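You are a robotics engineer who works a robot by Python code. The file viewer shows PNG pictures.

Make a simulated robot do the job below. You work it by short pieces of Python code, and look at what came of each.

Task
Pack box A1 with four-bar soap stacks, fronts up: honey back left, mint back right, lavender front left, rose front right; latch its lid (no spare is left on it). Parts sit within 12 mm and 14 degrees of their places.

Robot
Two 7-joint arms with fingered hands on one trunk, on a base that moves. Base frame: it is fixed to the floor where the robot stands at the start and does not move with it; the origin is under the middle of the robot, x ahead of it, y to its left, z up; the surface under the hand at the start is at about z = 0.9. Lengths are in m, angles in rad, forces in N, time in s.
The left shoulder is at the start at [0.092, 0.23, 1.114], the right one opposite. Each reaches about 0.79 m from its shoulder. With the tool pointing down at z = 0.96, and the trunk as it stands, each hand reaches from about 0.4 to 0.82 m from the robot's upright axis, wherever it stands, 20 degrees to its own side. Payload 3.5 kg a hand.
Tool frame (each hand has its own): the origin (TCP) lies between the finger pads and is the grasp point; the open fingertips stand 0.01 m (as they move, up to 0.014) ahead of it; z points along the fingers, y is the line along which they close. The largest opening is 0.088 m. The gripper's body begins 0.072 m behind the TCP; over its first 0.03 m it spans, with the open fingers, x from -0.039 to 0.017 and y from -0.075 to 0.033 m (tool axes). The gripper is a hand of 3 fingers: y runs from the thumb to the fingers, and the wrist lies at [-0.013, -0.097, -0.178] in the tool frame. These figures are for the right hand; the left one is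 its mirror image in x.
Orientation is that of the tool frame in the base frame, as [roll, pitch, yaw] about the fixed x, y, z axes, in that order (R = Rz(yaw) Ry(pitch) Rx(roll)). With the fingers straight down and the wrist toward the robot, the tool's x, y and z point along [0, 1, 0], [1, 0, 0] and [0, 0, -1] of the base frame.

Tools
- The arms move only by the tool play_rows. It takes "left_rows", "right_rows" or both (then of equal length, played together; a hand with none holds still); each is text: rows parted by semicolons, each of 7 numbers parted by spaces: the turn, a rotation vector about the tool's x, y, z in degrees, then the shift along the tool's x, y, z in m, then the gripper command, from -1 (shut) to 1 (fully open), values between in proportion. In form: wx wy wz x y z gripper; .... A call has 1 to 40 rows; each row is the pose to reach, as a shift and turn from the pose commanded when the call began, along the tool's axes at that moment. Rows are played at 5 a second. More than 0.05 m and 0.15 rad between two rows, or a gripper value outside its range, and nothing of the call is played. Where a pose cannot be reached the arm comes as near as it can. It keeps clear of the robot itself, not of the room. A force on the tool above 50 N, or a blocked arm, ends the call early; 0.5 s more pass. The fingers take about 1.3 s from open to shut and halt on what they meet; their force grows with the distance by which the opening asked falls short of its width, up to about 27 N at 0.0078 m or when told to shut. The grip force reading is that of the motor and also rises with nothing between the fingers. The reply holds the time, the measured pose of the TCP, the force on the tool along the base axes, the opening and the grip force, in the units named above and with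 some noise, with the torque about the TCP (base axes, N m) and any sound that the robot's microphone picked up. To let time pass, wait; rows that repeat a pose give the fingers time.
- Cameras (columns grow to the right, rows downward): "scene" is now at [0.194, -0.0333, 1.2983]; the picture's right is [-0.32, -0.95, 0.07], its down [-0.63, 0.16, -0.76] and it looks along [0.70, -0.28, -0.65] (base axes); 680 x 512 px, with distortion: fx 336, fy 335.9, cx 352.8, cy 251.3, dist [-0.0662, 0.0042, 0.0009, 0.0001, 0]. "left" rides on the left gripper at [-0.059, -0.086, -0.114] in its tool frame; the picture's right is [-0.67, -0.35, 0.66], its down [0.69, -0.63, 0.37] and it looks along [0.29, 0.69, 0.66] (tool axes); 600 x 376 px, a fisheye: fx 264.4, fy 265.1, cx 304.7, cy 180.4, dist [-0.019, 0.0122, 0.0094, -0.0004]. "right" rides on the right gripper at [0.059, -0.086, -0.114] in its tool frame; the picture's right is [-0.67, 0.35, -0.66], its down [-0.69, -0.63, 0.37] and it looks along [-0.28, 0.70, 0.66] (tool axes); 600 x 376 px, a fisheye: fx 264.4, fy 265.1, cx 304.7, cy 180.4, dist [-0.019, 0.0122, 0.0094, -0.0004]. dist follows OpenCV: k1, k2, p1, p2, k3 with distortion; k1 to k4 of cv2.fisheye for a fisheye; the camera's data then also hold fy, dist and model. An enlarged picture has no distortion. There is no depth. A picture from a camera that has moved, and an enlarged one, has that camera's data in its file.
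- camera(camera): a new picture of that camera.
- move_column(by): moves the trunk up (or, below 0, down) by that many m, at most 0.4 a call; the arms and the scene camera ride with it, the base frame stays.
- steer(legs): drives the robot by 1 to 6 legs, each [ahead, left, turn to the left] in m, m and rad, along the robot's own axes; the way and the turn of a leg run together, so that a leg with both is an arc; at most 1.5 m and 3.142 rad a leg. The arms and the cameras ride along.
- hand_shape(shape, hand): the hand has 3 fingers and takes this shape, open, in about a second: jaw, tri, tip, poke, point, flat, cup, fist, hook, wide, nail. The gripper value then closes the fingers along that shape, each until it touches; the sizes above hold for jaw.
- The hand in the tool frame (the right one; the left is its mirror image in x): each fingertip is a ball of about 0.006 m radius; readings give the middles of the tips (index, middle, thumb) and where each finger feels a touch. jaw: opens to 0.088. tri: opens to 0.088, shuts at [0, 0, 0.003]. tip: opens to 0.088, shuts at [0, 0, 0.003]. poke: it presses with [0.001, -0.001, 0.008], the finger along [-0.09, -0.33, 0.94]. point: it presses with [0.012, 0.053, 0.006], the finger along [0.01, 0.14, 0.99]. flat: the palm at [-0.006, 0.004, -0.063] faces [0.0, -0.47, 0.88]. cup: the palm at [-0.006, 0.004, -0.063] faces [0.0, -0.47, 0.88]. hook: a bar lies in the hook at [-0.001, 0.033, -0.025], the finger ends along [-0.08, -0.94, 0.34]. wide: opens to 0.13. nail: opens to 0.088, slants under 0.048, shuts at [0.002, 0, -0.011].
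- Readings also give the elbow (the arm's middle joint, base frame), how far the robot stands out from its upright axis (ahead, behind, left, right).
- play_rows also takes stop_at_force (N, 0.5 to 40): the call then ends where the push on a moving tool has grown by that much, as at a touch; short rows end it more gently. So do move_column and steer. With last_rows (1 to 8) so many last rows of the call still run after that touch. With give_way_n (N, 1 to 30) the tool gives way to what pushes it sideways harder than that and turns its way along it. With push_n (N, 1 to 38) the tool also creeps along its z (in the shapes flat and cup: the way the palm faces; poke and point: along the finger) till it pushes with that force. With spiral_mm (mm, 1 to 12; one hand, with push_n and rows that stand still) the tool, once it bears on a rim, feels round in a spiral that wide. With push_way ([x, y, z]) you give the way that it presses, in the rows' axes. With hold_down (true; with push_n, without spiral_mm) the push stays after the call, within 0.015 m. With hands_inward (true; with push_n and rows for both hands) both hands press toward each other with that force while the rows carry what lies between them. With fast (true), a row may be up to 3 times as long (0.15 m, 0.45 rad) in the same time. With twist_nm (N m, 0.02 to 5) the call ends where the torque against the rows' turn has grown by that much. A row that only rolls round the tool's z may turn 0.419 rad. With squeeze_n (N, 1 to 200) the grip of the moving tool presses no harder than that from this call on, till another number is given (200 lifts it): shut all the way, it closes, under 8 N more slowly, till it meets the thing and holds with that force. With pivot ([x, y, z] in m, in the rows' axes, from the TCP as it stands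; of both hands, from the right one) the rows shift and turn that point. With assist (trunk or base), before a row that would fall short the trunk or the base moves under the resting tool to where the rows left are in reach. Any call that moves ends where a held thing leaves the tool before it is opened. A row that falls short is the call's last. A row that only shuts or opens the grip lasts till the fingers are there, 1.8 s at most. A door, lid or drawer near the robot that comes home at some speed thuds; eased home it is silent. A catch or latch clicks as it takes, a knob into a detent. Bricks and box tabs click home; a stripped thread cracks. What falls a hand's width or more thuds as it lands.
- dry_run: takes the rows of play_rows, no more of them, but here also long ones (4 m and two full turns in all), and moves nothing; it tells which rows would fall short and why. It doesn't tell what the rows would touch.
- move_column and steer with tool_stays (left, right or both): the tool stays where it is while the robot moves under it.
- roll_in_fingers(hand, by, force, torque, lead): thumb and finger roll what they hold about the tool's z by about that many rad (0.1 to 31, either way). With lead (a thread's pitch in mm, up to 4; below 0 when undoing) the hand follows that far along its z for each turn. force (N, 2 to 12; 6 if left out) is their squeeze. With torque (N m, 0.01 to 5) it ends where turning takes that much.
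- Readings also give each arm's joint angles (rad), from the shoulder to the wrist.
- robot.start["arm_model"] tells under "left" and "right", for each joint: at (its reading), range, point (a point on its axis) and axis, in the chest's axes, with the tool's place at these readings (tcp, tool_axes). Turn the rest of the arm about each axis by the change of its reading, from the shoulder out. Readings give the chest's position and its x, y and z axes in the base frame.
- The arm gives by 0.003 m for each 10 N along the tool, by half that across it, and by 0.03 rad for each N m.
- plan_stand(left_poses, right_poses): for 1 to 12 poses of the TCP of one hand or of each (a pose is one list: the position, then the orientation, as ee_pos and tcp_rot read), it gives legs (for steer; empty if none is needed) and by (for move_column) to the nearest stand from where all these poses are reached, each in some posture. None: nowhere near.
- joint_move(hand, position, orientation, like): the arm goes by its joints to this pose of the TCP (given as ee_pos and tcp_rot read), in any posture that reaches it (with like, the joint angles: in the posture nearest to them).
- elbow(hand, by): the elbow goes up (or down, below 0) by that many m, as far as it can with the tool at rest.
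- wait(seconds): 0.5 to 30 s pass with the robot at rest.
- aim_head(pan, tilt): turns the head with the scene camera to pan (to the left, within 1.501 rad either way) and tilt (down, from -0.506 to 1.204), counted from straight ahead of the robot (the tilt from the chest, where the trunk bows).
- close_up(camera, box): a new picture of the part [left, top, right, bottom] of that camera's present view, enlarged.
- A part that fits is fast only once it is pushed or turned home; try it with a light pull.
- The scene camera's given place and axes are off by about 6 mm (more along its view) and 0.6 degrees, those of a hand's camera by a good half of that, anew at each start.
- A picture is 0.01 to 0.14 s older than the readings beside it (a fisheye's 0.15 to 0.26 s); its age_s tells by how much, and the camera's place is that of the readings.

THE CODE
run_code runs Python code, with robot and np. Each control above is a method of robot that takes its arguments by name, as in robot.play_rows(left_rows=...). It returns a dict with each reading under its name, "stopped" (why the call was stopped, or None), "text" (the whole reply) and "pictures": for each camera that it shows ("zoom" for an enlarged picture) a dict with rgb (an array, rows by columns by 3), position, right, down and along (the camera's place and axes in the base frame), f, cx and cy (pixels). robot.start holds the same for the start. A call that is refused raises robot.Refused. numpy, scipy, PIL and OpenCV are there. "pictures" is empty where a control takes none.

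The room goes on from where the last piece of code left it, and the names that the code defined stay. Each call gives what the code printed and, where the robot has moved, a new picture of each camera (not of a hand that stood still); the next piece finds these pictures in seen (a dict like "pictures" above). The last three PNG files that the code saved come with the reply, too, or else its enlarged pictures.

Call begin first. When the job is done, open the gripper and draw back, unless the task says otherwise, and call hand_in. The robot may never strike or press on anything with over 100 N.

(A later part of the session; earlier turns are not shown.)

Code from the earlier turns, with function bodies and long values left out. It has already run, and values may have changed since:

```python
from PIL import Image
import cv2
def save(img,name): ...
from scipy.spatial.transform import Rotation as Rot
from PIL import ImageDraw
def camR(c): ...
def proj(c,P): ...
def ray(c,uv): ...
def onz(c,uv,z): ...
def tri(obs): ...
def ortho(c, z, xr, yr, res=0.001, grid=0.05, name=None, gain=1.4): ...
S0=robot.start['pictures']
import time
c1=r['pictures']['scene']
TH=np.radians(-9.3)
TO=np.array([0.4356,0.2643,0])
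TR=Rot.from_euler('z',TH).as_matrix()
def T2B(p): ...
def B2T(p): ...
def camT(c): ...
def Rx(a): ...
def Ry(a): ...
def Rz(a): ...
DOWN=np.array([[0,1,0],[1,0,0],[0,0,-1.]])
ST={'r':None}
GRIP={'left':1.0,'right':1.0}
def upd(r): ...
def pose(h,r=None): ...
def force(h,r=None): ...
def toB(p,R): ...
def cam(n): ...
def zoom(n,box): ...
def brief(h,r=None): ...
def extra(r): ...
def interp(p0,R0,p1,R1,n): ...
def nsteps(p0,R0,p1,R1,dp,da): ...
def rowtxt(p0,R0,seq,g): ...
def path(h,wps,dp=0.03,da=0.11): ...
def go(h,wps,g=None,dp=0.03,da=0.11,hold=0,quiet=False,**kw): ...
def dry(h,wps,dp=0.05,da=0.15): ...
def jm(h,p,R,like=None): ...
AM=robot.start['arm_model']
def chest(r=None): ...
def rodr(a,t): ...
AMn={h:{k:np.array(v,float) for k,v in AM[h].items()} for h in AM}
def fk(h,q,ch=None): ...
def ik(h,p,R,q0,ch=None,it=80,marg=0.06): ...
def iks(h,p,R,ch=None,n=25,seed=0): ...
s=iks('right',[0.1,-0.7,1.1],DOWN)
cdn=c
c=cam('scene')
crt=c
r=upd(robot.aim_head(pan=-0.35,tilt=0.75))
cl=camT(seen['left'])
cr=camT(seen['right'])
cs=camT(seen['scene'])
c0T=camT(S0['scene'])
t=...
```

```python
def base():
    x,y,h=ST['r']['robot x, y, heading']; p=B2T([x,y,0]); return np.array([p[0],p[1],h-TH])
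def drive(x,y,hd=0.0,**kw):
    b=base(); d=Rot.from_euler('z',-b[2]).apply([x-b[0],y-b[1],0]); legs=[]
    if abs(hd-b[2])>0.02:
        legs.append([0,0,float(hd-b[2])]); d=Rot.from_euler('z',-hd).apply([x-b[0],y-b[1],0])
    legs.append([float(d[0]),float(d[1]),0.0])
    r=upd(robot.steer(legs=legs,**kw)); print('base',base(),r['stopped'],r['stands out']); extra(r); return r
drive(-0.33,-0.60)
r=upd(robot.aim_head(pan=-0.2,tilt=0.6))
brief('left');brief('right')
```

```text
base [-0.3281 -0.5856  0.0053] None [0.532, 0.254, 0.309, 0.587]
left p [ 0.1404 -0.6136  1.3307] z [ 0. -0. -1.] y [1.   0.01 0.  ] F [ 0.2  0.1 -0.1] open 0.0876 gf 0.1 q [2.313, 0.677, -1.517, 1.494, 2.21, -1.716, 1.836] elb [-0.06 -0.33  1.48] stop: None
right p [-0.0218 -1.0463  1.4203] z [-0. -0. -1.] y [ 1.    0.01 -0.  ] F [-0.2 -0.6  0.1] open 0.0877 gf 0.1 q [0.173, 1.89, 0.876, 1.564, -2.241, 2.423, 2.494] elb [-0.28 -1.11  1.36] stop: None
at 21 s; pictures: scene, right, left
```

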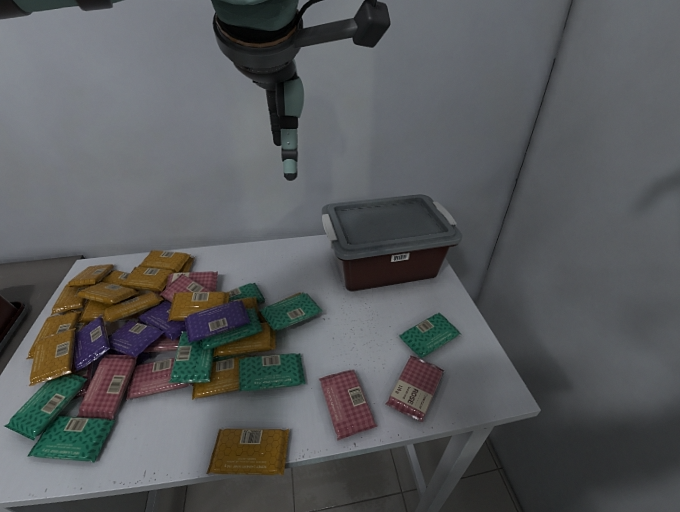

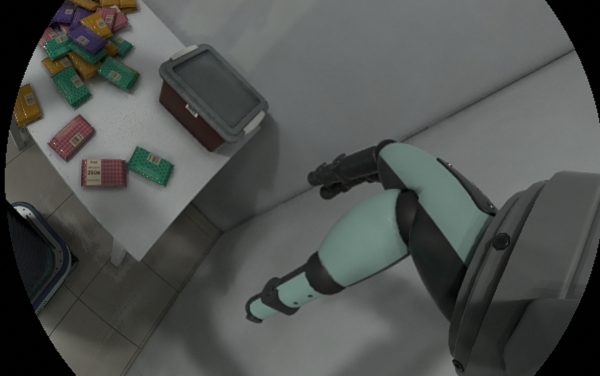

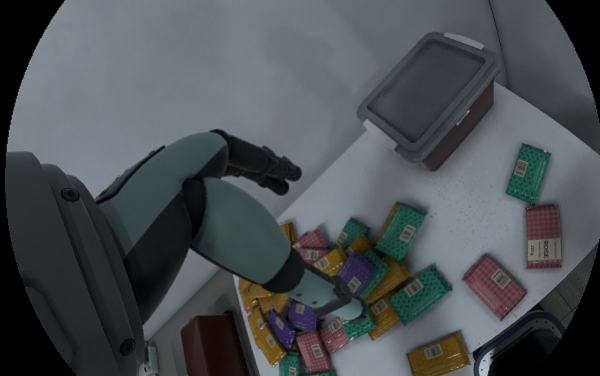

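```python
z1=zoom('scene',[310,180,470,300]); save(z1['rgb'],'a.png')
z2=zoom('left',[345,20,510,185]); save(z2['rgb'],'b.png')
z3=zoom('right',[145,30,280,165]); save(z3['rgb'],'c.png')
print({k:v for k,v in z2.items() if k!='rgb'},z2['rgb'].shape)
```

```text
{'position': array([ 0.0544, -0.6724,  1.4437]), 'right': array([-0.341 , -0.6729, -0.6566]), 'down': array([-0.6353,  0.6798, -0.3665]), 'along': array([ 0.6929,  0.2921, -0.6593]), 'f': 582.1, 'cx': -89.5, 'cy': 562.1, 'age_s': 0.175} (600, 600, 3)
at 21 s; pictures: a.png, b.png, c.png
```

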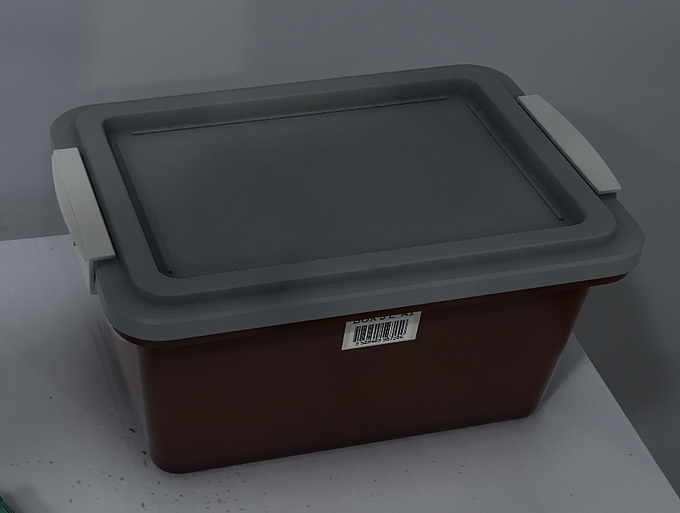

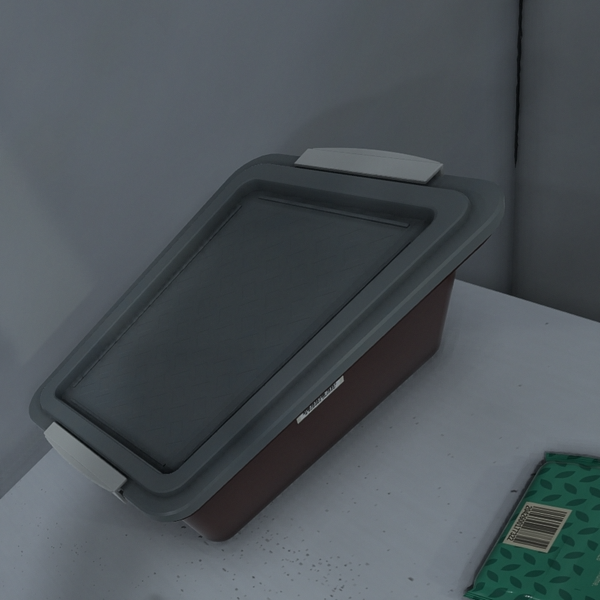

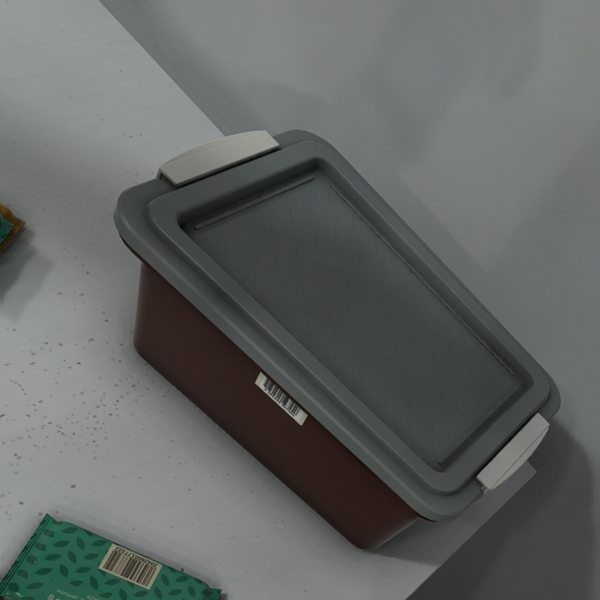

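```python
pts={'Lfront':[(115,256),(127,480),(175,186)],'Lback':[(77,148),(54,422),(280,147)],
'Rfront':[(600,193),(425,182),(490,489)],'Rback':[(517,97),(295,163),(538,413)],
'labBL':[(342,349),(297,423),(256,383)],'labBR':[(415,339),(343,382),(302,425)]}
for k,v in pts.items(): print(k,*tri([(z1,v[0]),(z2,v[1]),(z3,v[2])]))
for k,v in pts.items(): print(k,*tri([(z2,v[1]),(z3,v[2])]))
ortho(z1,1.035,(0.3,0.62),(-1.05,-0.63),res=0.0005,grid=0.02,name='a.png',gain=1.8)
ortho(z1,0.9,(0.3,0.62),(-1.05,-0.63),res=0.0005,grid=0.02,name='b.png',gain=1.8)
```

```text
Lfront [ 0.3726 -0.6974  1.0375] [0.0078, 0.0045, 0.0041]
Lback [ 0.4852 -0.6925  1.0358] [0.0084, 0.0049, 0.0042]
Rfront [ 0.399  -0.985   1.0251] [0.0112, 0.006, 0.0059]
Rback [ 0.4935 -0.9686  1.039 ] [0.0092, 0.0042, 0.0051]
labBL [ 0.3413 -0.816   0.9839] [0.008, 0.0044, 0.0041]
labBR [ 0.3426 -0.8577  0.9838] [0.0081, 0.0047, 0.0041]
Lfront [ 0.3731 -0.6988  1.0318] [0.0014, 0.0014]
Lback [ 0.4869 -0.6937  1.0293] [0.0013, 0.0013]
Rfront [ 0.3977 -0.9896  1.0197] [0.0013, 0.0013]
Rback [ 0.4918 -0.972   1.0356] [0.0003, 0.0003]
labBL [ 0.3401 -0.8187  0.98  ] [0.0011, 0.0011]
labBR [ 0.3413 -0.8606  0.98  ] [0.0014, 0.0014]
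at 21 s; pictures: a.png, b.png
```

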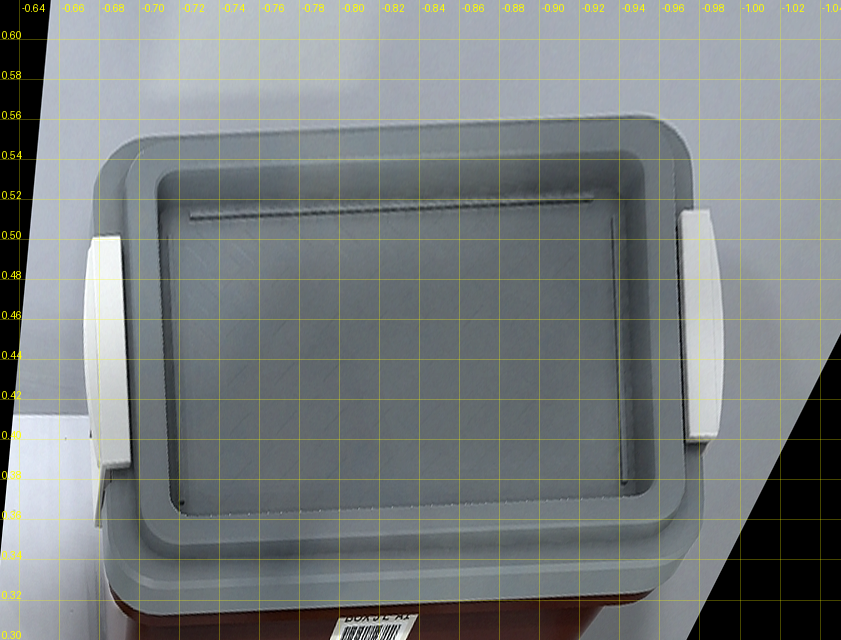

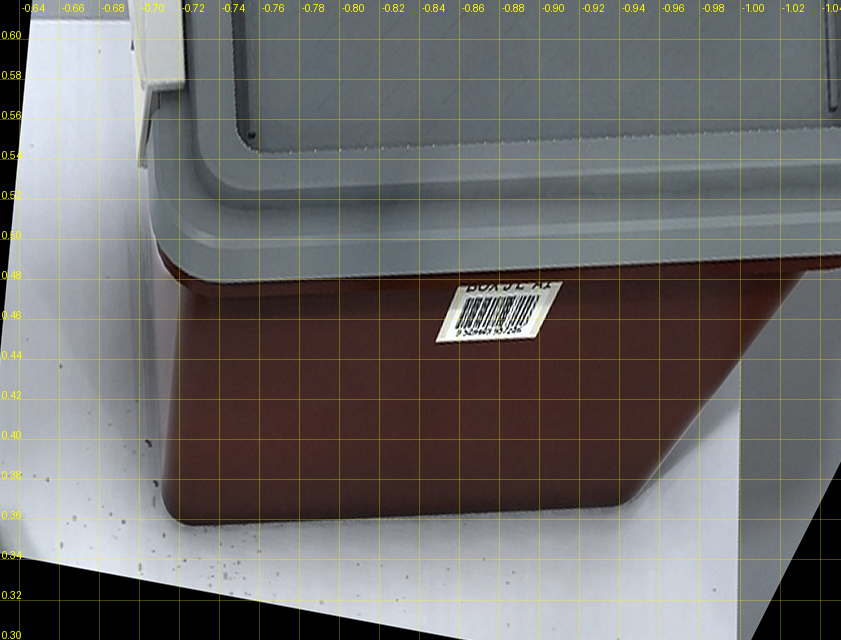

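```python
VIEWS=[]
def snap(n):
    c=cam(n); c['name']=n; VIEWS.append(c); return c
for n in ('scene','left','right'): snap(n)
R1=Ry(-35)@DOWN
print(dry('left',[([0.22,-0.60,1.2],DOWN),([0.27,-0.60,1.08],R1)]))
```

```text
every row is in reach
left fingertips at the last pose, as now bent (base frame): [[0.643, -0.382, 1.107], [0.646, -0.368, 1.107], [0.563, -0.364, 1.052]]
at 21 s; pictures: scene
```

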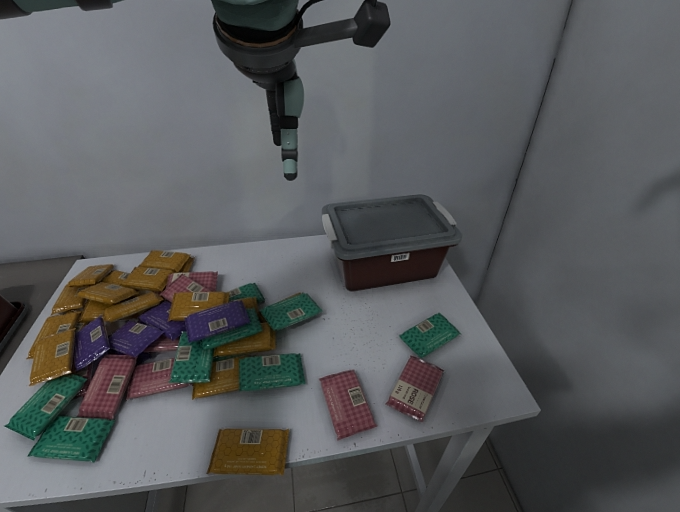

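```python
go('left',[([0.22,-0.60,1.2],DOWN)],quiet=True); snap('left')
go('left',[([0.29,-0.595,1.055],Ry(-45)@DOWN)]); c=snap('left')
def zoomat(n,c,P,half,name=None,gain=1.0,asp=1.0):
    u,v=proj(c,P); H,W=c['rgb'].shape[:2]; hw=half*asp
    u=np.clip(u,hw,W-hw); v=np.clip(v,half,H-half)
    z=zoom(n,[u-hw,v-half,u+hw,v+half]); z['name']=n
    if name: save(np.clip(z['rgb']*gain,0,255),name)
    return z
zl=zoomat('left',c,[0.41,-0.685,1.015],45,'a.png',1.6)
```

```text
left p [ 0.2891 -0.5966  1.054 ] z [ 0.71  0.   -0.7 ] y [0.7  0.   0.71] F [ 0.7  0.4 -0.1] open 0.0876 gf 0.1 q [1.67, 0.412, -1.88, 1.527, 0.604, -1.595, 2.63] elb [ 0.02 -0.35  1.27] stop: None
  > left joints allow a turn about the tool's z of: [4.014, -1.396]
at 25 s; pictures: scene, left, a.png
```

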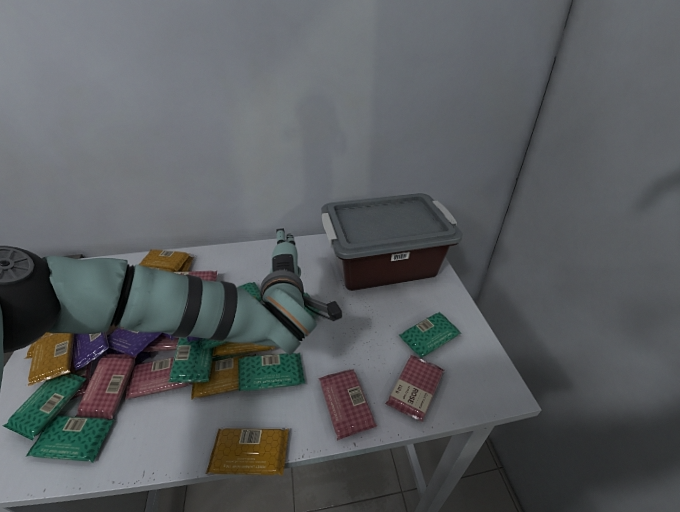

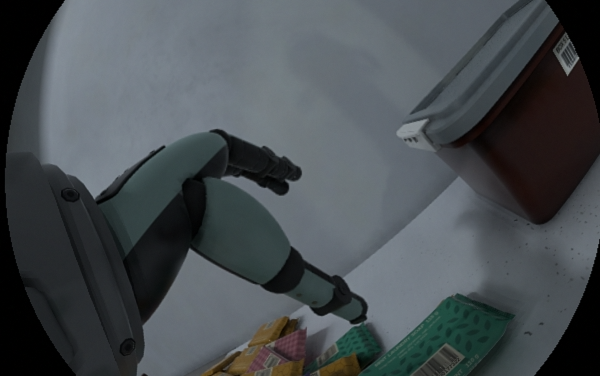

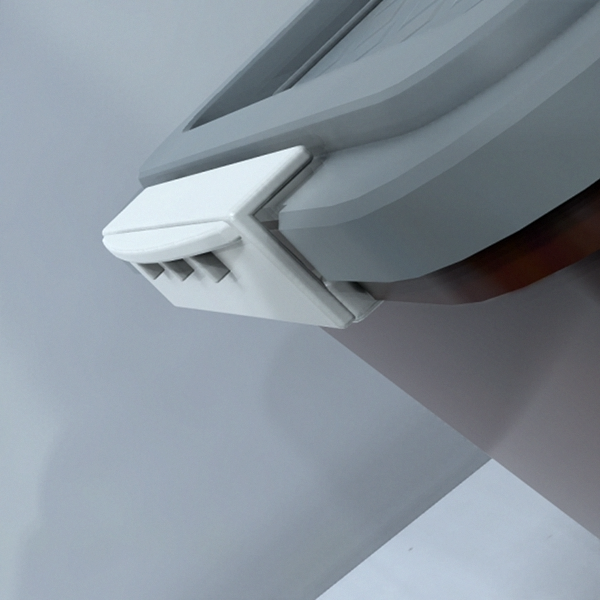

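```python
def planeview(c,o,eu,ev,ur,vr,res=0.0001,grid=0.005,name=None,gain=1.5,lab=lambda u,v:(u,v)):
    # u to the right, v up
    us=np.arange(ur[0],ur[1],res); vs=np.arange(vr[1],vr[0],-res)
    V,U=np.meshgrid(vs,us,indexing='ij'); P=np.asarray(o)+U[...,None]*np.asarray(eu)+V[...,None]*np.asarray(ev)
    uv=proj(c,P).astype(np.float32); im=cv2.remap(c['rgb'],uv[...,0],uv[...,1],cv2.INTER_CUBIC)
    I=Image.fromarray(np.clip(im*float(gain),0,255).astype(np.uint8))
    if grid:
        D=ImageDraw.Draw(I,'RGBA')
        for v in np.arange(np.ceil(vr[0]/grid)*grid,vr[1],grid):
            y=(vr[1]-v)/res; D.line([(0,y),(I.width,y)],fill=(255,255,0,70)); D.text((2,y-11),'%.3f'%v,fill=(255,255,0,255))
        for u in np.arange(np.ceil(ur[0]/grid)*grid,ur[1],grid):
            x=(u-ur[0])/res; D.line([(x,0),(x,I.height)],fill=(255,255,0,70)); D.text((x+2,2),'%.3f'%u,fill=(255,255,0,255))
    if name: I.save(name)
    return I
planeview(zl,[0.373,0,0],[0,-1,0],[0,0,1],(0.66,0.73),(0.985,1.05),name='a.png')
go('left',[([0.31,-0.585,1.06],Rz(-35)@Ry(-45)@DOWN)]); c=snap('left')
zl2=zoomat('left',c,[0.41,-0.685,1.015],60,'b.png',1.6)
```

```text
left p [ 0.3105 -0.586   1.061 ] z [ 0.57 -0.4  -0.71] y [ 0.58 -0.41  0.7 ] F [-0.1 -0.9 -1. ] open 0.0876 gf 0.0 q [1.564, 0.688, -1.826, 1.466, -0.407, -0.648, 2.588] elb [ 0.   -0.26  1.27] stop: None
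  > left joints allow a turn about the tool's z of: [0.349, -2.269]
at 27 s; pictures: scene, left, a.png, b.png
```

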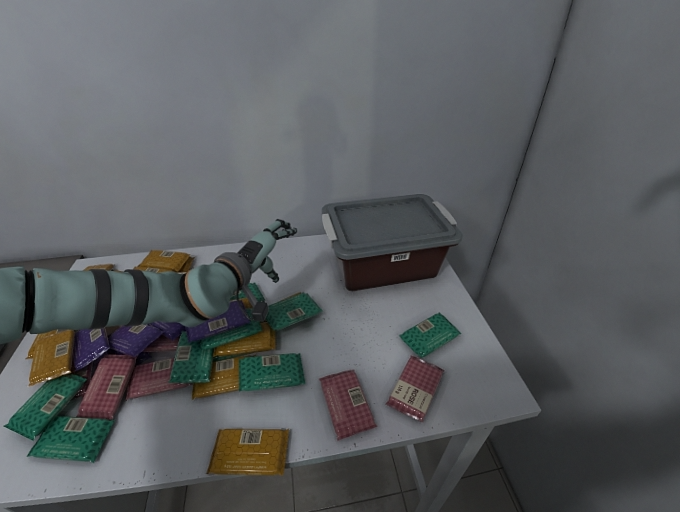

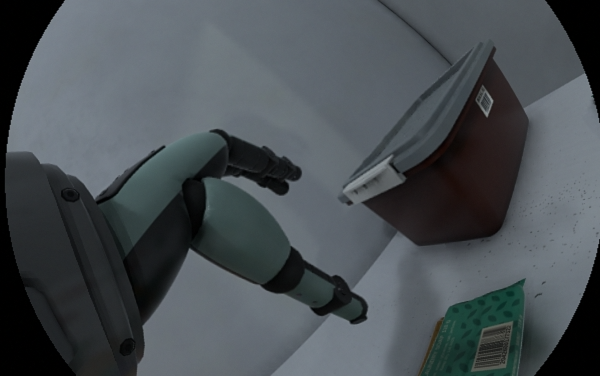

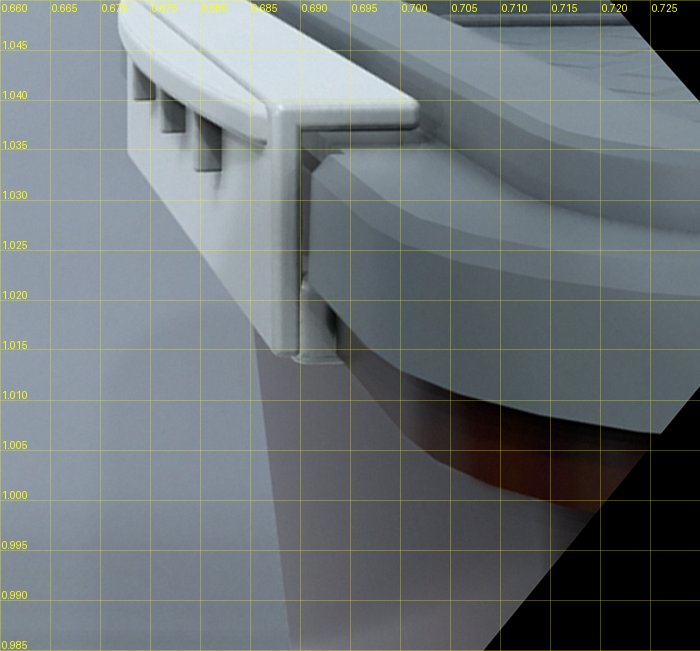

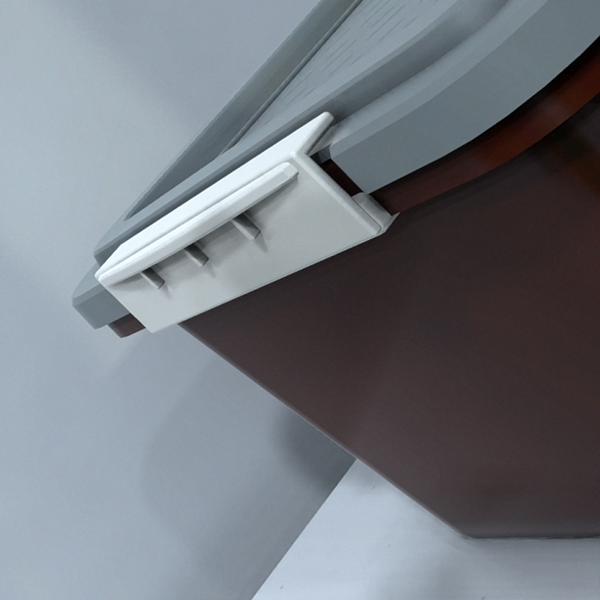

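```python
go('left',[([0.28,-0.56,1.16],Rz(-20)@Ry(-25)@DOWN),([0.22,-0.5,1.15],Ry(10)@DOWN)],quiet=True); snap('left'); brief('left')
go('left',[([0.22,-0.33,1.13],Ry(15)@DOWN)],quiet=True); snap('left'); brief('left')
go('left',[([0.25,-0.25,1.13],Rz(-40)@Ry(10)@DOWN)],quiet=True); c=snap('left'); brief('left'); save(c['rgb'],'a.png')
go('left',[([0.18,-0.12,1.13],Rz(-10)@Ry(10)@DOWN)],quiet=True); c=snap('left'); brief('left'); save(c['rgb'],'b.png')
go('left',[([0.12,-0.10,1.25],Rz(20)@DOWN)],quiet=True); c=snap('left'); brief('left')
upd(robot.aim_head(pan=0.0,tilt=0.7)); c=snap('scene')
ortho(c,0.915,(-0.05,0.66),(-1.05,0.05),name='c.png')
```

```text
left p [ 0.2195 -0.4991  1.1481] z [-0.17 -0.01 -0.99] y [ 0.99  0.   -0.17] F [-0.1 -0.4 -0.8] open 0.0877 gf 0.1 q [2.269, 0.712, -2.197, 1.534, 2.194, -0.929, 1.306] elb [-0.05 -0.31  1.46] stop: None
left p [ 0.2187 -0.3292  1.1333] z [-0.26  0.   -0.97] y [ 0.97 -0.   -0.26] F [ 0.4  0.6 -0.1] open 0.0877 gf 0.1 q [2.101, 1.105, -2.142, 1.541, 2.197, -1.049, 0.951] elb [-0.08 -0.2   1.42] stop: None
left p [ 0.2526 -0.2499  1.1267] z [-0.14  0.11 -0.98] y [ 0.75 -0.63 -0.17] F [-0.4  1.1  0.8] open 0.0877 gf 0.1 q [1.745, 1.199, -1.765, 1.173, 2.541, -1.199, -0.211] elb [-0.07 -0.16  1.35] stop: None
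left p [ 0.1795 -0.1182  1.1296] z [-0.17  0.03 -0.99] y [ 0.97 -0.17 -0.17] F [-0.   0.1  0.6] open 0.0877 gf 0.1 q [1.829, 1.571, -1.927, 1.435, 2.281, -1.068, 0.201] elb [-0.17 -0.09  1.37] stop: None
left p [ 0.1235 -0.1032  1.252 ] z [-0.  0. -1.] y [ 0.94  0.34 -0.  ] F [ 0.3  0.  -0.4] open 0.0877 gf 0.1 q [2.142, 1.845, -1.845, 1.751, 1.955, -1.445, 1.082] elb [-0.25 -0.07  1.37] stop: None
at 38 s; pictures: scene, left, a.png, b.png, c.png
```

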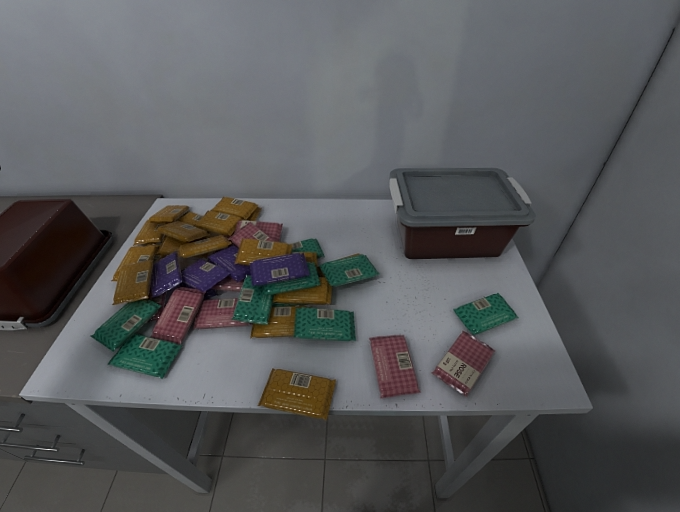

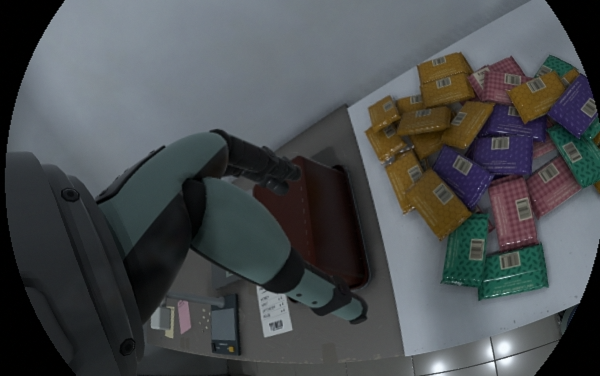

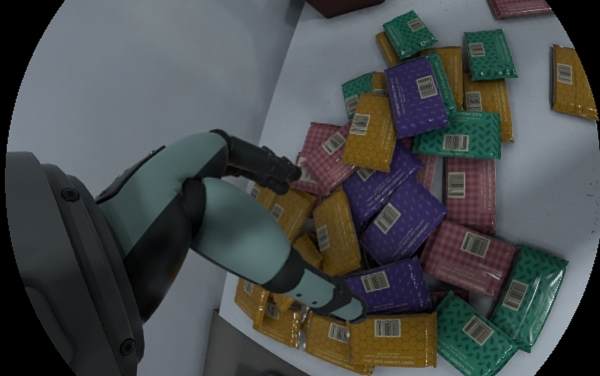

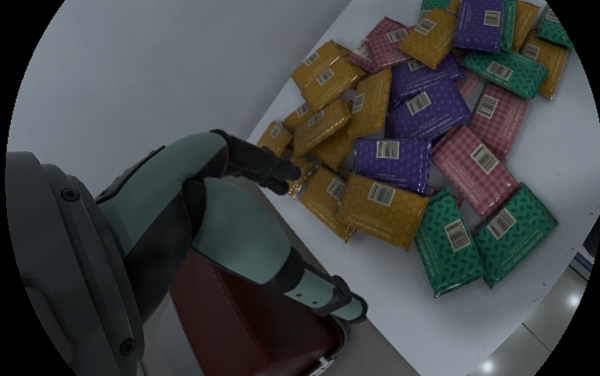

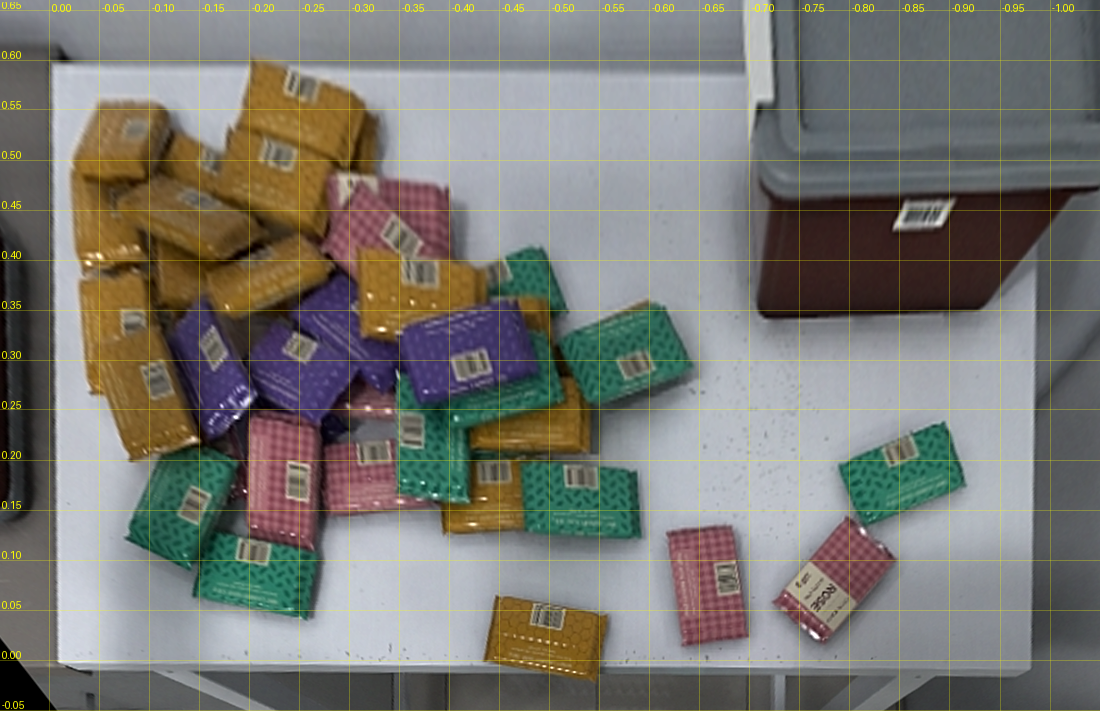

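```python
go('right',[([0.10,-0.80,1.30],DOWN)]); snap('right')
for p in ([0.15,-0.75,1.2],[0.40,-0.80,1.0]):
    s=iks('right',p,DOWN,n=30)
    print(p)
    for q in sorted(s,key=lambda q:q[0]):
        print(q.round(2),'elbow',fk('right',q)[2][3].round(2))
```

```text
right p [ 0.0867 -0.8257  1.3135] z [-0.01  0.   -1.  ] y [ 1.    0.   -0.01] F [ 0.1  0.4 -1. ] open 0.0877 gf 0.0 q [1.368, 1.19, -0.347, 2.035, -2.827, 2.644, 3.03] elb [-0.08 -1.05  1.3 ] stop: None
  > right hand out of reach, approached as far as the arm can: row 10 (row 10: joint 5, 7 at its end (1 is at the shoulder); short by 0.029 m and 0.0 rad)
  > right joints allow a turn about the tool's z of: [0.0, -2.443]
[0.15, -0.75, 1.2]
[ 1.12  0.71 -0.35  2.01  2.07 -2.8   2.14] elbow [-0.02 -0.96  1.18]
[ 1.15  0.8  -0.43  2.01  1.98 -2.59  2.03] elbow [-0.03 -0.97  1.2 ]
[ 1.3   1.   -0.68  2.02  1.87 -2.19  1.88] elbow [-0.04 -1.01  1.26]
[ 1.41  1.09 -0.84  2.02 -2.62  2.01 -2.64] elbow [-0.05 -1.01  1.29]
[ 1.41  1.1  -0.85  2.02 -2.61  2.   -2.63] elbow [-0.05 -1.02  1.29]
[ 1.64  1.2  -1.17  2.03 -2.38  1.72 -2.43] elbow [-0.07 -1.02  1.34]
[ 2.63  0.99 -2.48  2.02  1.86 -0.75  1.52] elbow [-0.14 -0.92  1.52]
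[0.4, -0.8, 1.0]
[ 1.39  0.27 -0.01  0.19  0.55 -1.03  0.33] elbow [ 0.02 -0.82  1.22]
[ 1.39  0.26  0.04  0.19  0.5  -1.03  0.33] elbow [ 0.02 -0.82  1.22]
[ 1.4   0.24  0.26  0.19  0.3  -1.04  0.3 ] elbow [ 0.02 -0.82  1.22]
[ 1.4   0.24  0.31  0.19  0.26 -1.04  0.29] elbow [ 0.02 -0.82  1.22]
[1.41 0.21 0.65 0.2  2.53 1.03 2.84] elbow [ 0.02 -0.82  1.22]
[1.42 0.2  0.71 0.2  2.48 1.03 2.83] elbow [ 0.02 -0.82  1.22]
[1.43 0.19 0.93 0.2  2.28 1.02 2.81] elbow [ 0.02 -0.82  1.22]
[ 1.48  0.17  1.49  0.19 -0.86 -0.96  0.15] elbow [ 0.02 -0.82  1.22]
[ 1.52  0.36 -1.92  0.2   2.34 -0.85  0.36] elbow [ 0.02 -0.82  1.22]
[ 1.54  0.19  2.2   0.2  -1.57 -0.88  0.11] elbow [ 0.02 -0.82  1.22]
at 42 s; pictures: scene, right
```

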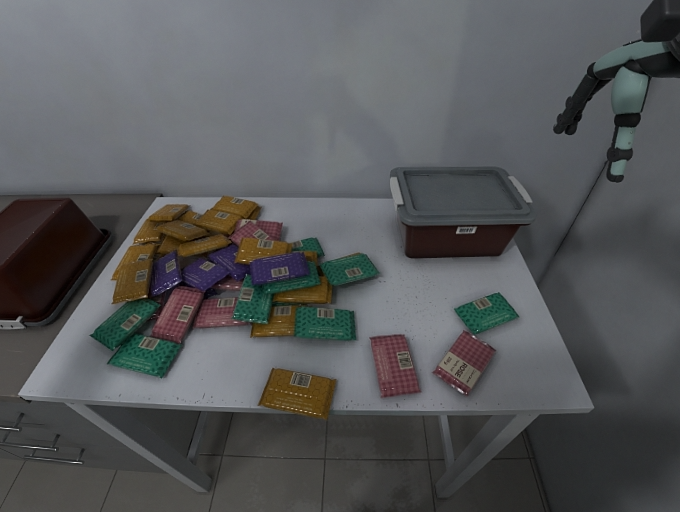

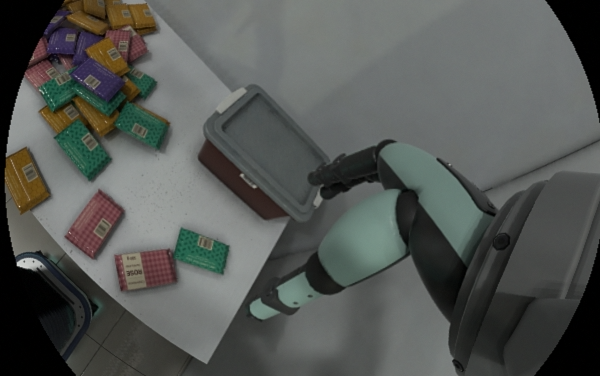

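```python
q,e=ik('right',np.array([0.14,-0.78,1.30]),DOWN,[1.7,1.2,-1.1,1.9,1.9,-1.8,1.8]); print(q,e)
r=jm('right',[0.14,-0.78,1.30],DOWN,like=q)
snap('right')
```

```text
[ 1.7933  1.2796 -1.0652  1.8998  2.1055 -1.9033  1.6593] 0.000246808943248533
right p [ 0.1411 -0.779   1.2988] z [-0. -0. -1.] y [ 1. -0. -0.] F [-0.1 -0.1 -0.3] open 0.0882 gf 0.1 q [1.808, 1.279, -1.077, 1.911, 2.115, -1.908, 1.676] elb [-0.09 -1.03  1.38] stop: None
at 47 s; pictures: scene, right
```

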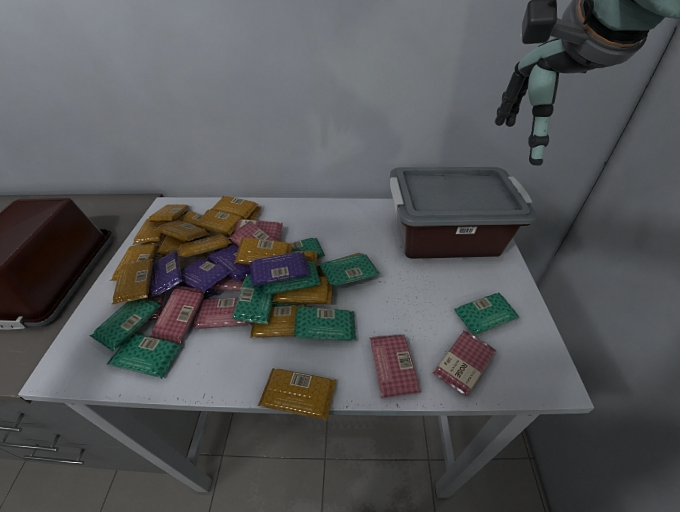

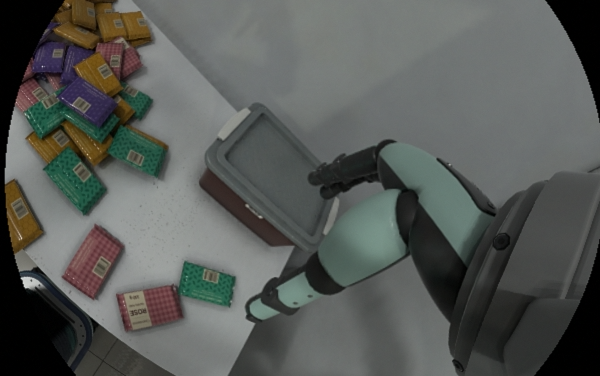

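```python
go('right',[([0.20,-0.62,1.13],Ry(10)@DOWN)],quiet=True); snap('right'); brief('right')
go('right',[([0.22,-0.52,1.13],Rz(40)@Ry(10)@DOWN)],quiet=True); c=snap('right'); brief('right'); save(c['rgb'],'a.png')
go('right',[([0.12,-0.55,1.12],Rz(60)@Ry(-10)@DOWN)],quiet=True); snap('right'); brief('right')
go('right',[([0.05,-0.70,1.10],Rz(90)@Ry(-30)@DOWN)],quiet=True); c=snap('right'); brief('right'); save(c['rgb'],'b.png')
```

```text
right p [ 0.1979 -0.6208  1.1323] z [-0.17  0.   -0.99] y [ 0.99  0.   -0.17] F [ 0.6 -0.9 -1. ] open 0.0882 gf 0.2 q [1.644, 0.688, -1.244, 1.578, 1.803, -1.768, 1.799] elb [ 0.01 -0.89  1.31] stop: None
right p [ 0.2232 -0.5194  1.129 ] z [-0.13 -0.11 -0.98] y [ 0.75  0.63 -0.17] F [-0.1 -0.8 -0.2] open 0.0882 gf 0.1 q [1.604, 0.363, -1.061, 1.136, 1.77, -1.58, 0.859] elb [ 0.02 -0.81  1.28] stop: None
right p [ 0.1173 -0.5514  1.1225] z [ 0.09  0.15 -0.98] y [0.49 0.85 0.18] F [-0.6 -0.9 -0.3] open 0.0882 gf 0.0 q [1.253, 0.693, -0.906, 1.944, 1.501, -1.295, 0.777] elb [-0.01 -0.94  1.2 ] stop: None
right p [ 0.0516 -0.6992  1.0988] z [ 0.    0.51 -0.86] y [-0.    0.86  0.51] F [-0.2  0.1 -0.1] open 0.0882 gf 0.1 q [0.597, 1.016, -0.422, 2.04, 2.361, -1.18, -0.517] elb [-0.14 -1.06  1.12] stop: None
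at 55 s; pictures: scene, right, a.png, b.png
```

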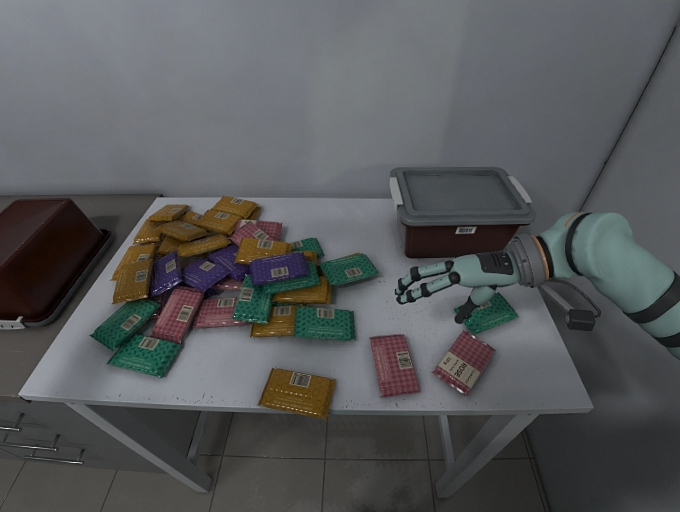

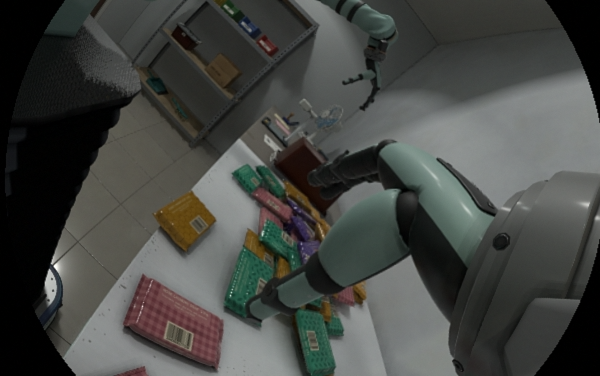

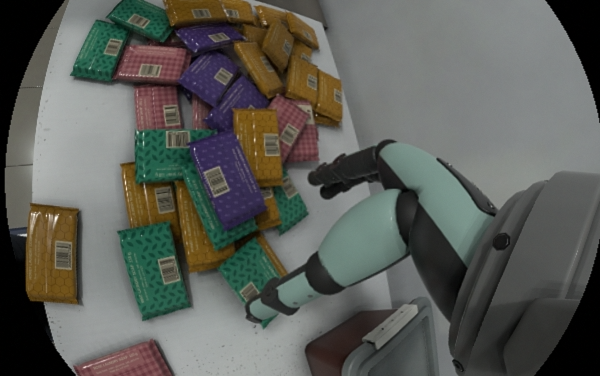

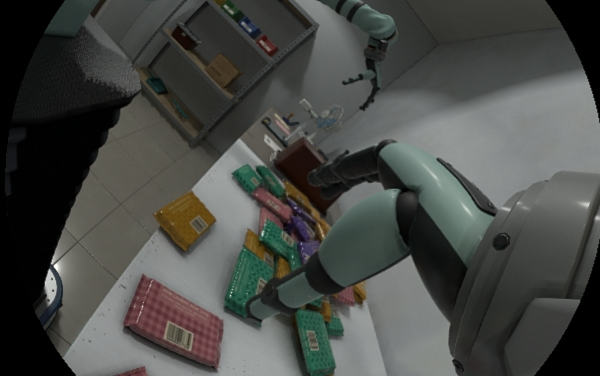

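```python
planeview(c,[0,-0.68,0],[1,0,0],[0,0,1],(-0.45,0.15),(0.4,1.35),res=0.0015,grid=0.05,name='a.png',gain=2.5)
# side view of the hand from the scene camera
upd(robot.aim_head(pan=-0.2,tilt=0.3))
go('right',[([0.08,-0.62,1.22],Rz(90)@Rx(-30)@DOWN@np.eye(3))],quiet=True) if False else None
cs=cam('scene'); print(cs['position'])
v=np.array([0.10,-0.64,1.25])-cs['position']; el=np.degrees(np.arctan2(-v[2],v[0])); print(el)
Rv=Ry(el)@Rz(90)@Ry(-20)@DOWN
print(dry('right',[([0.06,-0.60,1.20],Rv)]))
```

```text
[-0.2102 -0.6068  1.4944]
38.23432595265367
every row is in reach
right fingertips at the last pose, as now bent (base frame): [[0.411, -0.292, 1.214], [0.421, -0.292, 1.205], [0.379, -0.381, 1.185]]
at 56 s; pictures: scene, a.png
```

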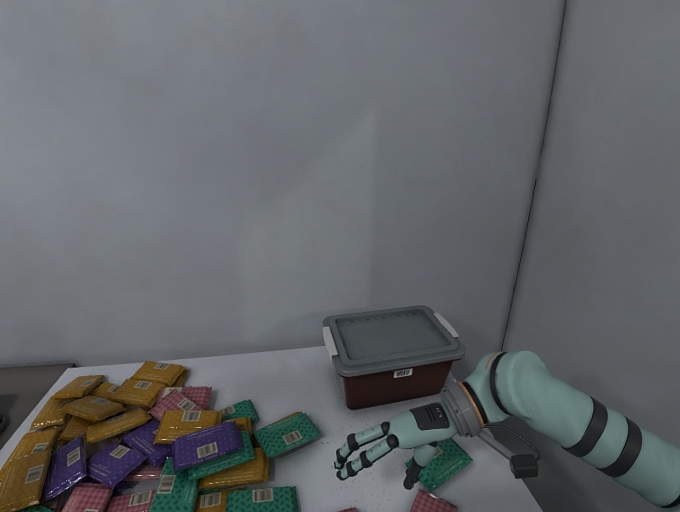

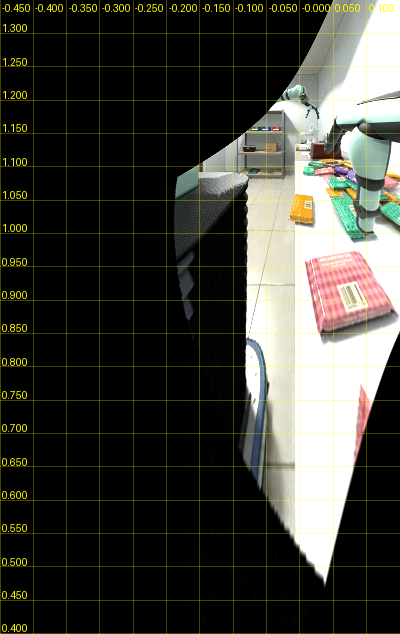

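```python
go('right',[([0.06,-0.60,1.20],Rv)],g=0.65,hold=2)
upd(robot.aim_head(pan=-0.15,tilt=0.7))
cs=snap('scene'); p,R=pose('right')
zh=zoomat('scene',cs,p+R@np.array([0,-0.04,-0.08]),125,None,asp=1.33)
planeview(zh,p,R[:,1],-R[:,2],(-0.17,0.09),(-0.03,0.24),res=0.0004,grid=0.02,name='a.png',gain=1.5)
print(ST['r']['right_fingertips'])
```

```text
right p [ 0.0596 -0.599   1.1967] z [-0.58  0.34 -0.73] y [0.21 0.94 0.27] F [0.5 1.  0.2] open 0.0714 gf 0.0 q [1.21, 0.798, -0.782, 1.655, 2.704, -1.419, 0.199] elb [-0.02 -0.96  1.21] stop: None
  > right joints allow a turn about the tool's z of: [2.269, -0.524]
[[0.0047, 0.0427, 0.0023], [-0.0088, 0.0423, 0.0026], [-0.0001, -0.0426, 0.0018]]
at 59 s; pictures: scene, right, a.png
```

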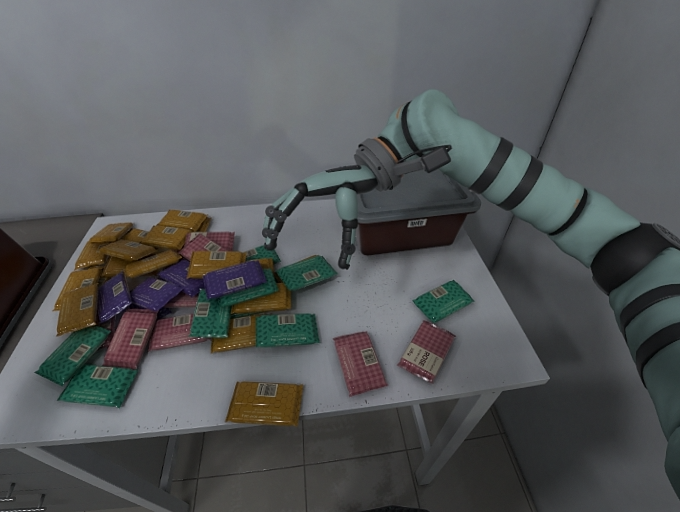

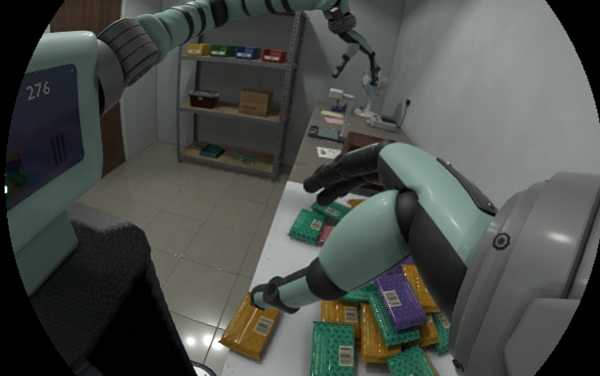

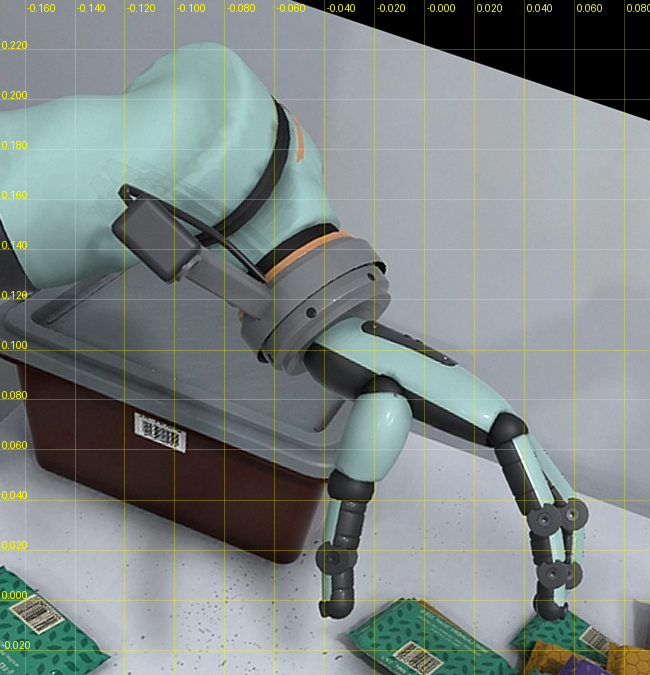

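```python
from scipy.optimize import least_squares
def handmask(n):
    m=np.zeros((376,600),np.uint8)
    cv2.circle(m,(304,180),285,255,-1)
    poly=np.array([(0,140),(70,150),(105,180),(200,120),(240,125),(310,160),(305,200),(260,200),(310,250),(380,295),(375,335),(300,320),(185,255),(150,330),(150,376),(0,376)])
    if n=='right': poly[:,0]=609-poly[:,0]
    cv2.fillPoly(m,[poly.astype(np.int32)],0); return m
HM={'left':handmask('left'),'right':handmask('right')}
def feats(c,z=0.935,res=0.0008):
    xr=(-0.03,0.62); yr=(-1.02,0.02)
    xs=np.arange(xr[1],xr[0],-res); ys=np.arange(yr[1],yr[0],-res)
    X,Y=np.meshgrid(xs,ys,indexing='ij'); P=np.stack([X,Y,np.full_like(X,z)],-1)
    uv=proj(c,P).astype(np.float32)
    g=cv2.cvtColor(cv2.remap(c['rgb'],uv[...,0],uv[...,1],cv2.INTER_CUBIC),cv2.COLOR_RGB2GRAY)
    m0=HM[c['name']] if c['name'] in HM and c.get('model')=='fisheye' else np.full(c['rgb'].shape[:2],255,np.uint8)
    m=cv2.erode(cv2.remap(m0,uv[...,0],uv[...,1],cv2.INTER_NEAREST),np.ones((9,9)))
    g=cv2.createCLAHE(2.0,(8,8)).apply(g)
    kp,de=cv2.SIFT_create(3000,contrastThreshold=0.02).detectAndCompute(g,m)
    if de is None: return None
    pt=np.array([k.pt for k in kp]); W=np.stack([xr[1]-pt[:,1]*res,yr[1]-pt[:,0]*res,np.full(len(pt),z)],1)
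    return W,ray(c,proj(c,W))@camR(c),de,np.array([k.angle for k in kp])
FE=[feats(c) for c in VIEWS]
def pairres(p1,v1,p2,v2):
    n=np.cross(v1,v2); nn=np.linalg.norm(n,axis=1); d=p2-p1
    t1=np.einsum('ij,ij->i',np.cross(d,v2),n)/nn**2; t2=np.einsum('ij,ij->i',np.cross(d,v1),n)/nn**2
    return (n@d if d.ndim==1 else np.einsum('ij,ij->i',n,d))/nn, t1,t2
M=[]
bf=cv2.BFMatcher()
for i in range(len(VIEWS)):
    for j in range(i+1,len(VIEWS)):
        a,b=FE[i],FE[j]
        if a is None or b is None or len(a[0])<5 or len(b[0])<5: continue
        if np.linalg.norm(VIEWS[i]['position']-VIEWS[j]['position'])<0.06: continue
        mm=[m for m,n in bf.knnMatch(a[2],b[2],k=2) if m.distance<0.75*n.distance]
        if len(mm)<5: continue
        ia=np.array([m.queryIdx for m in mm]); ib=np.array([m.trainIdx for m in mm])
        v1=a[1][ia]@camR(VIEWS[i]).T; v2=b[1][ib]@camR(VIEWS[j]).T
        e,t1,t2=pairres(VIEWS[i]['position'],v1,VIEWS[j]['position'],v2)
        z=VIEWS[i]['position'][2]+t1*v1[:,2]; da=np.abs((a[3][ia]-b[3][ib]+180)%360-180)
        ok=(np.abs(e)<0.02)&(z>0.86)&(z<1.06)&(da<25)&(np.linalg.norm(a[0][ia]-b[0][ib],axis=1)<0.07)
        if ok.sum()>=8: M.append((i,j,a[1][ia[ok]],b[1][ib[ok]]))
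print(len(VIEWS),[v['name'][0] for v in VIEWS],len(M),sum(len(m[2]) for m in M))
IDX={'scene':0,'left':1,'right':2}
def corr(c,x):
    k=IDX[c['name']]*6; R=camR(c); return c['position']+R@x[k:k+3], R@Rot.from_rotvec(x[k+3:k+6]).as_matrix()
def resid(x,prior=True):
    C=[corr(c,x) for c in VIEWS]; out=[]
    for i,j,a,b in M:
        e,t1,t2=pairres(C[i][0],a@C[i][1].T,C[j][0],b@C[j][1].T); out.append(e/np.hypot(t1,t2)/0.002)
    if prior: out.append(x/np.array(([0.005]*3+[0.008]*3)+([0.003]*3+[0.005]*3)*2))
    return np.concatenate(out)
x0=np.zeros(18); print('before',np.median(np.abs(resid(x0,False))))
sol=least_squares(resid,x0,loss='soft_l1',x_scale=0.003); sol=least_squares(resid,sol.x,loss='cauchy',x_scale=0.003)
print('after',np.median(np.abs(resid(sol.x,False)))); print(sol.x.reshape(3,6))
print(np.sqrt(np.diag(np.linalg.inv(sol.jac.T@sol.jac))).reshape(3,6))
```

```text
19 ['s', 'l', 'r', 'l', 'l', 'l', 'l', 'l', 'l', 'l', 'l', 's', 'r', 'r', 'r', 'r', 'r', 'r', 's'] 131 14022
before 2.074125234523553
after 0.5879549111118907
[[ 0.0083  0.0002 -0.0023 -0.0108  0.0025 -0.0021]
 [ 0.0018 -0.0014  0.0031 -0.0016  0.003   0.0027]
 [-0.0021 -0.0021 -0.0044  0.0029  0.0043 -0.0084]]
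[[0.0004 0.0005 0.0003 0.0007 0.0006 0.0003]
 [0.0002 0.0002 0.0002 0.0003 0.0004 0.0002]
 [0.0002 0.0002 0.0002 0.0004 0.0003 0.0002]]
at 59 s; pictures: none, as the robot has not moved
```

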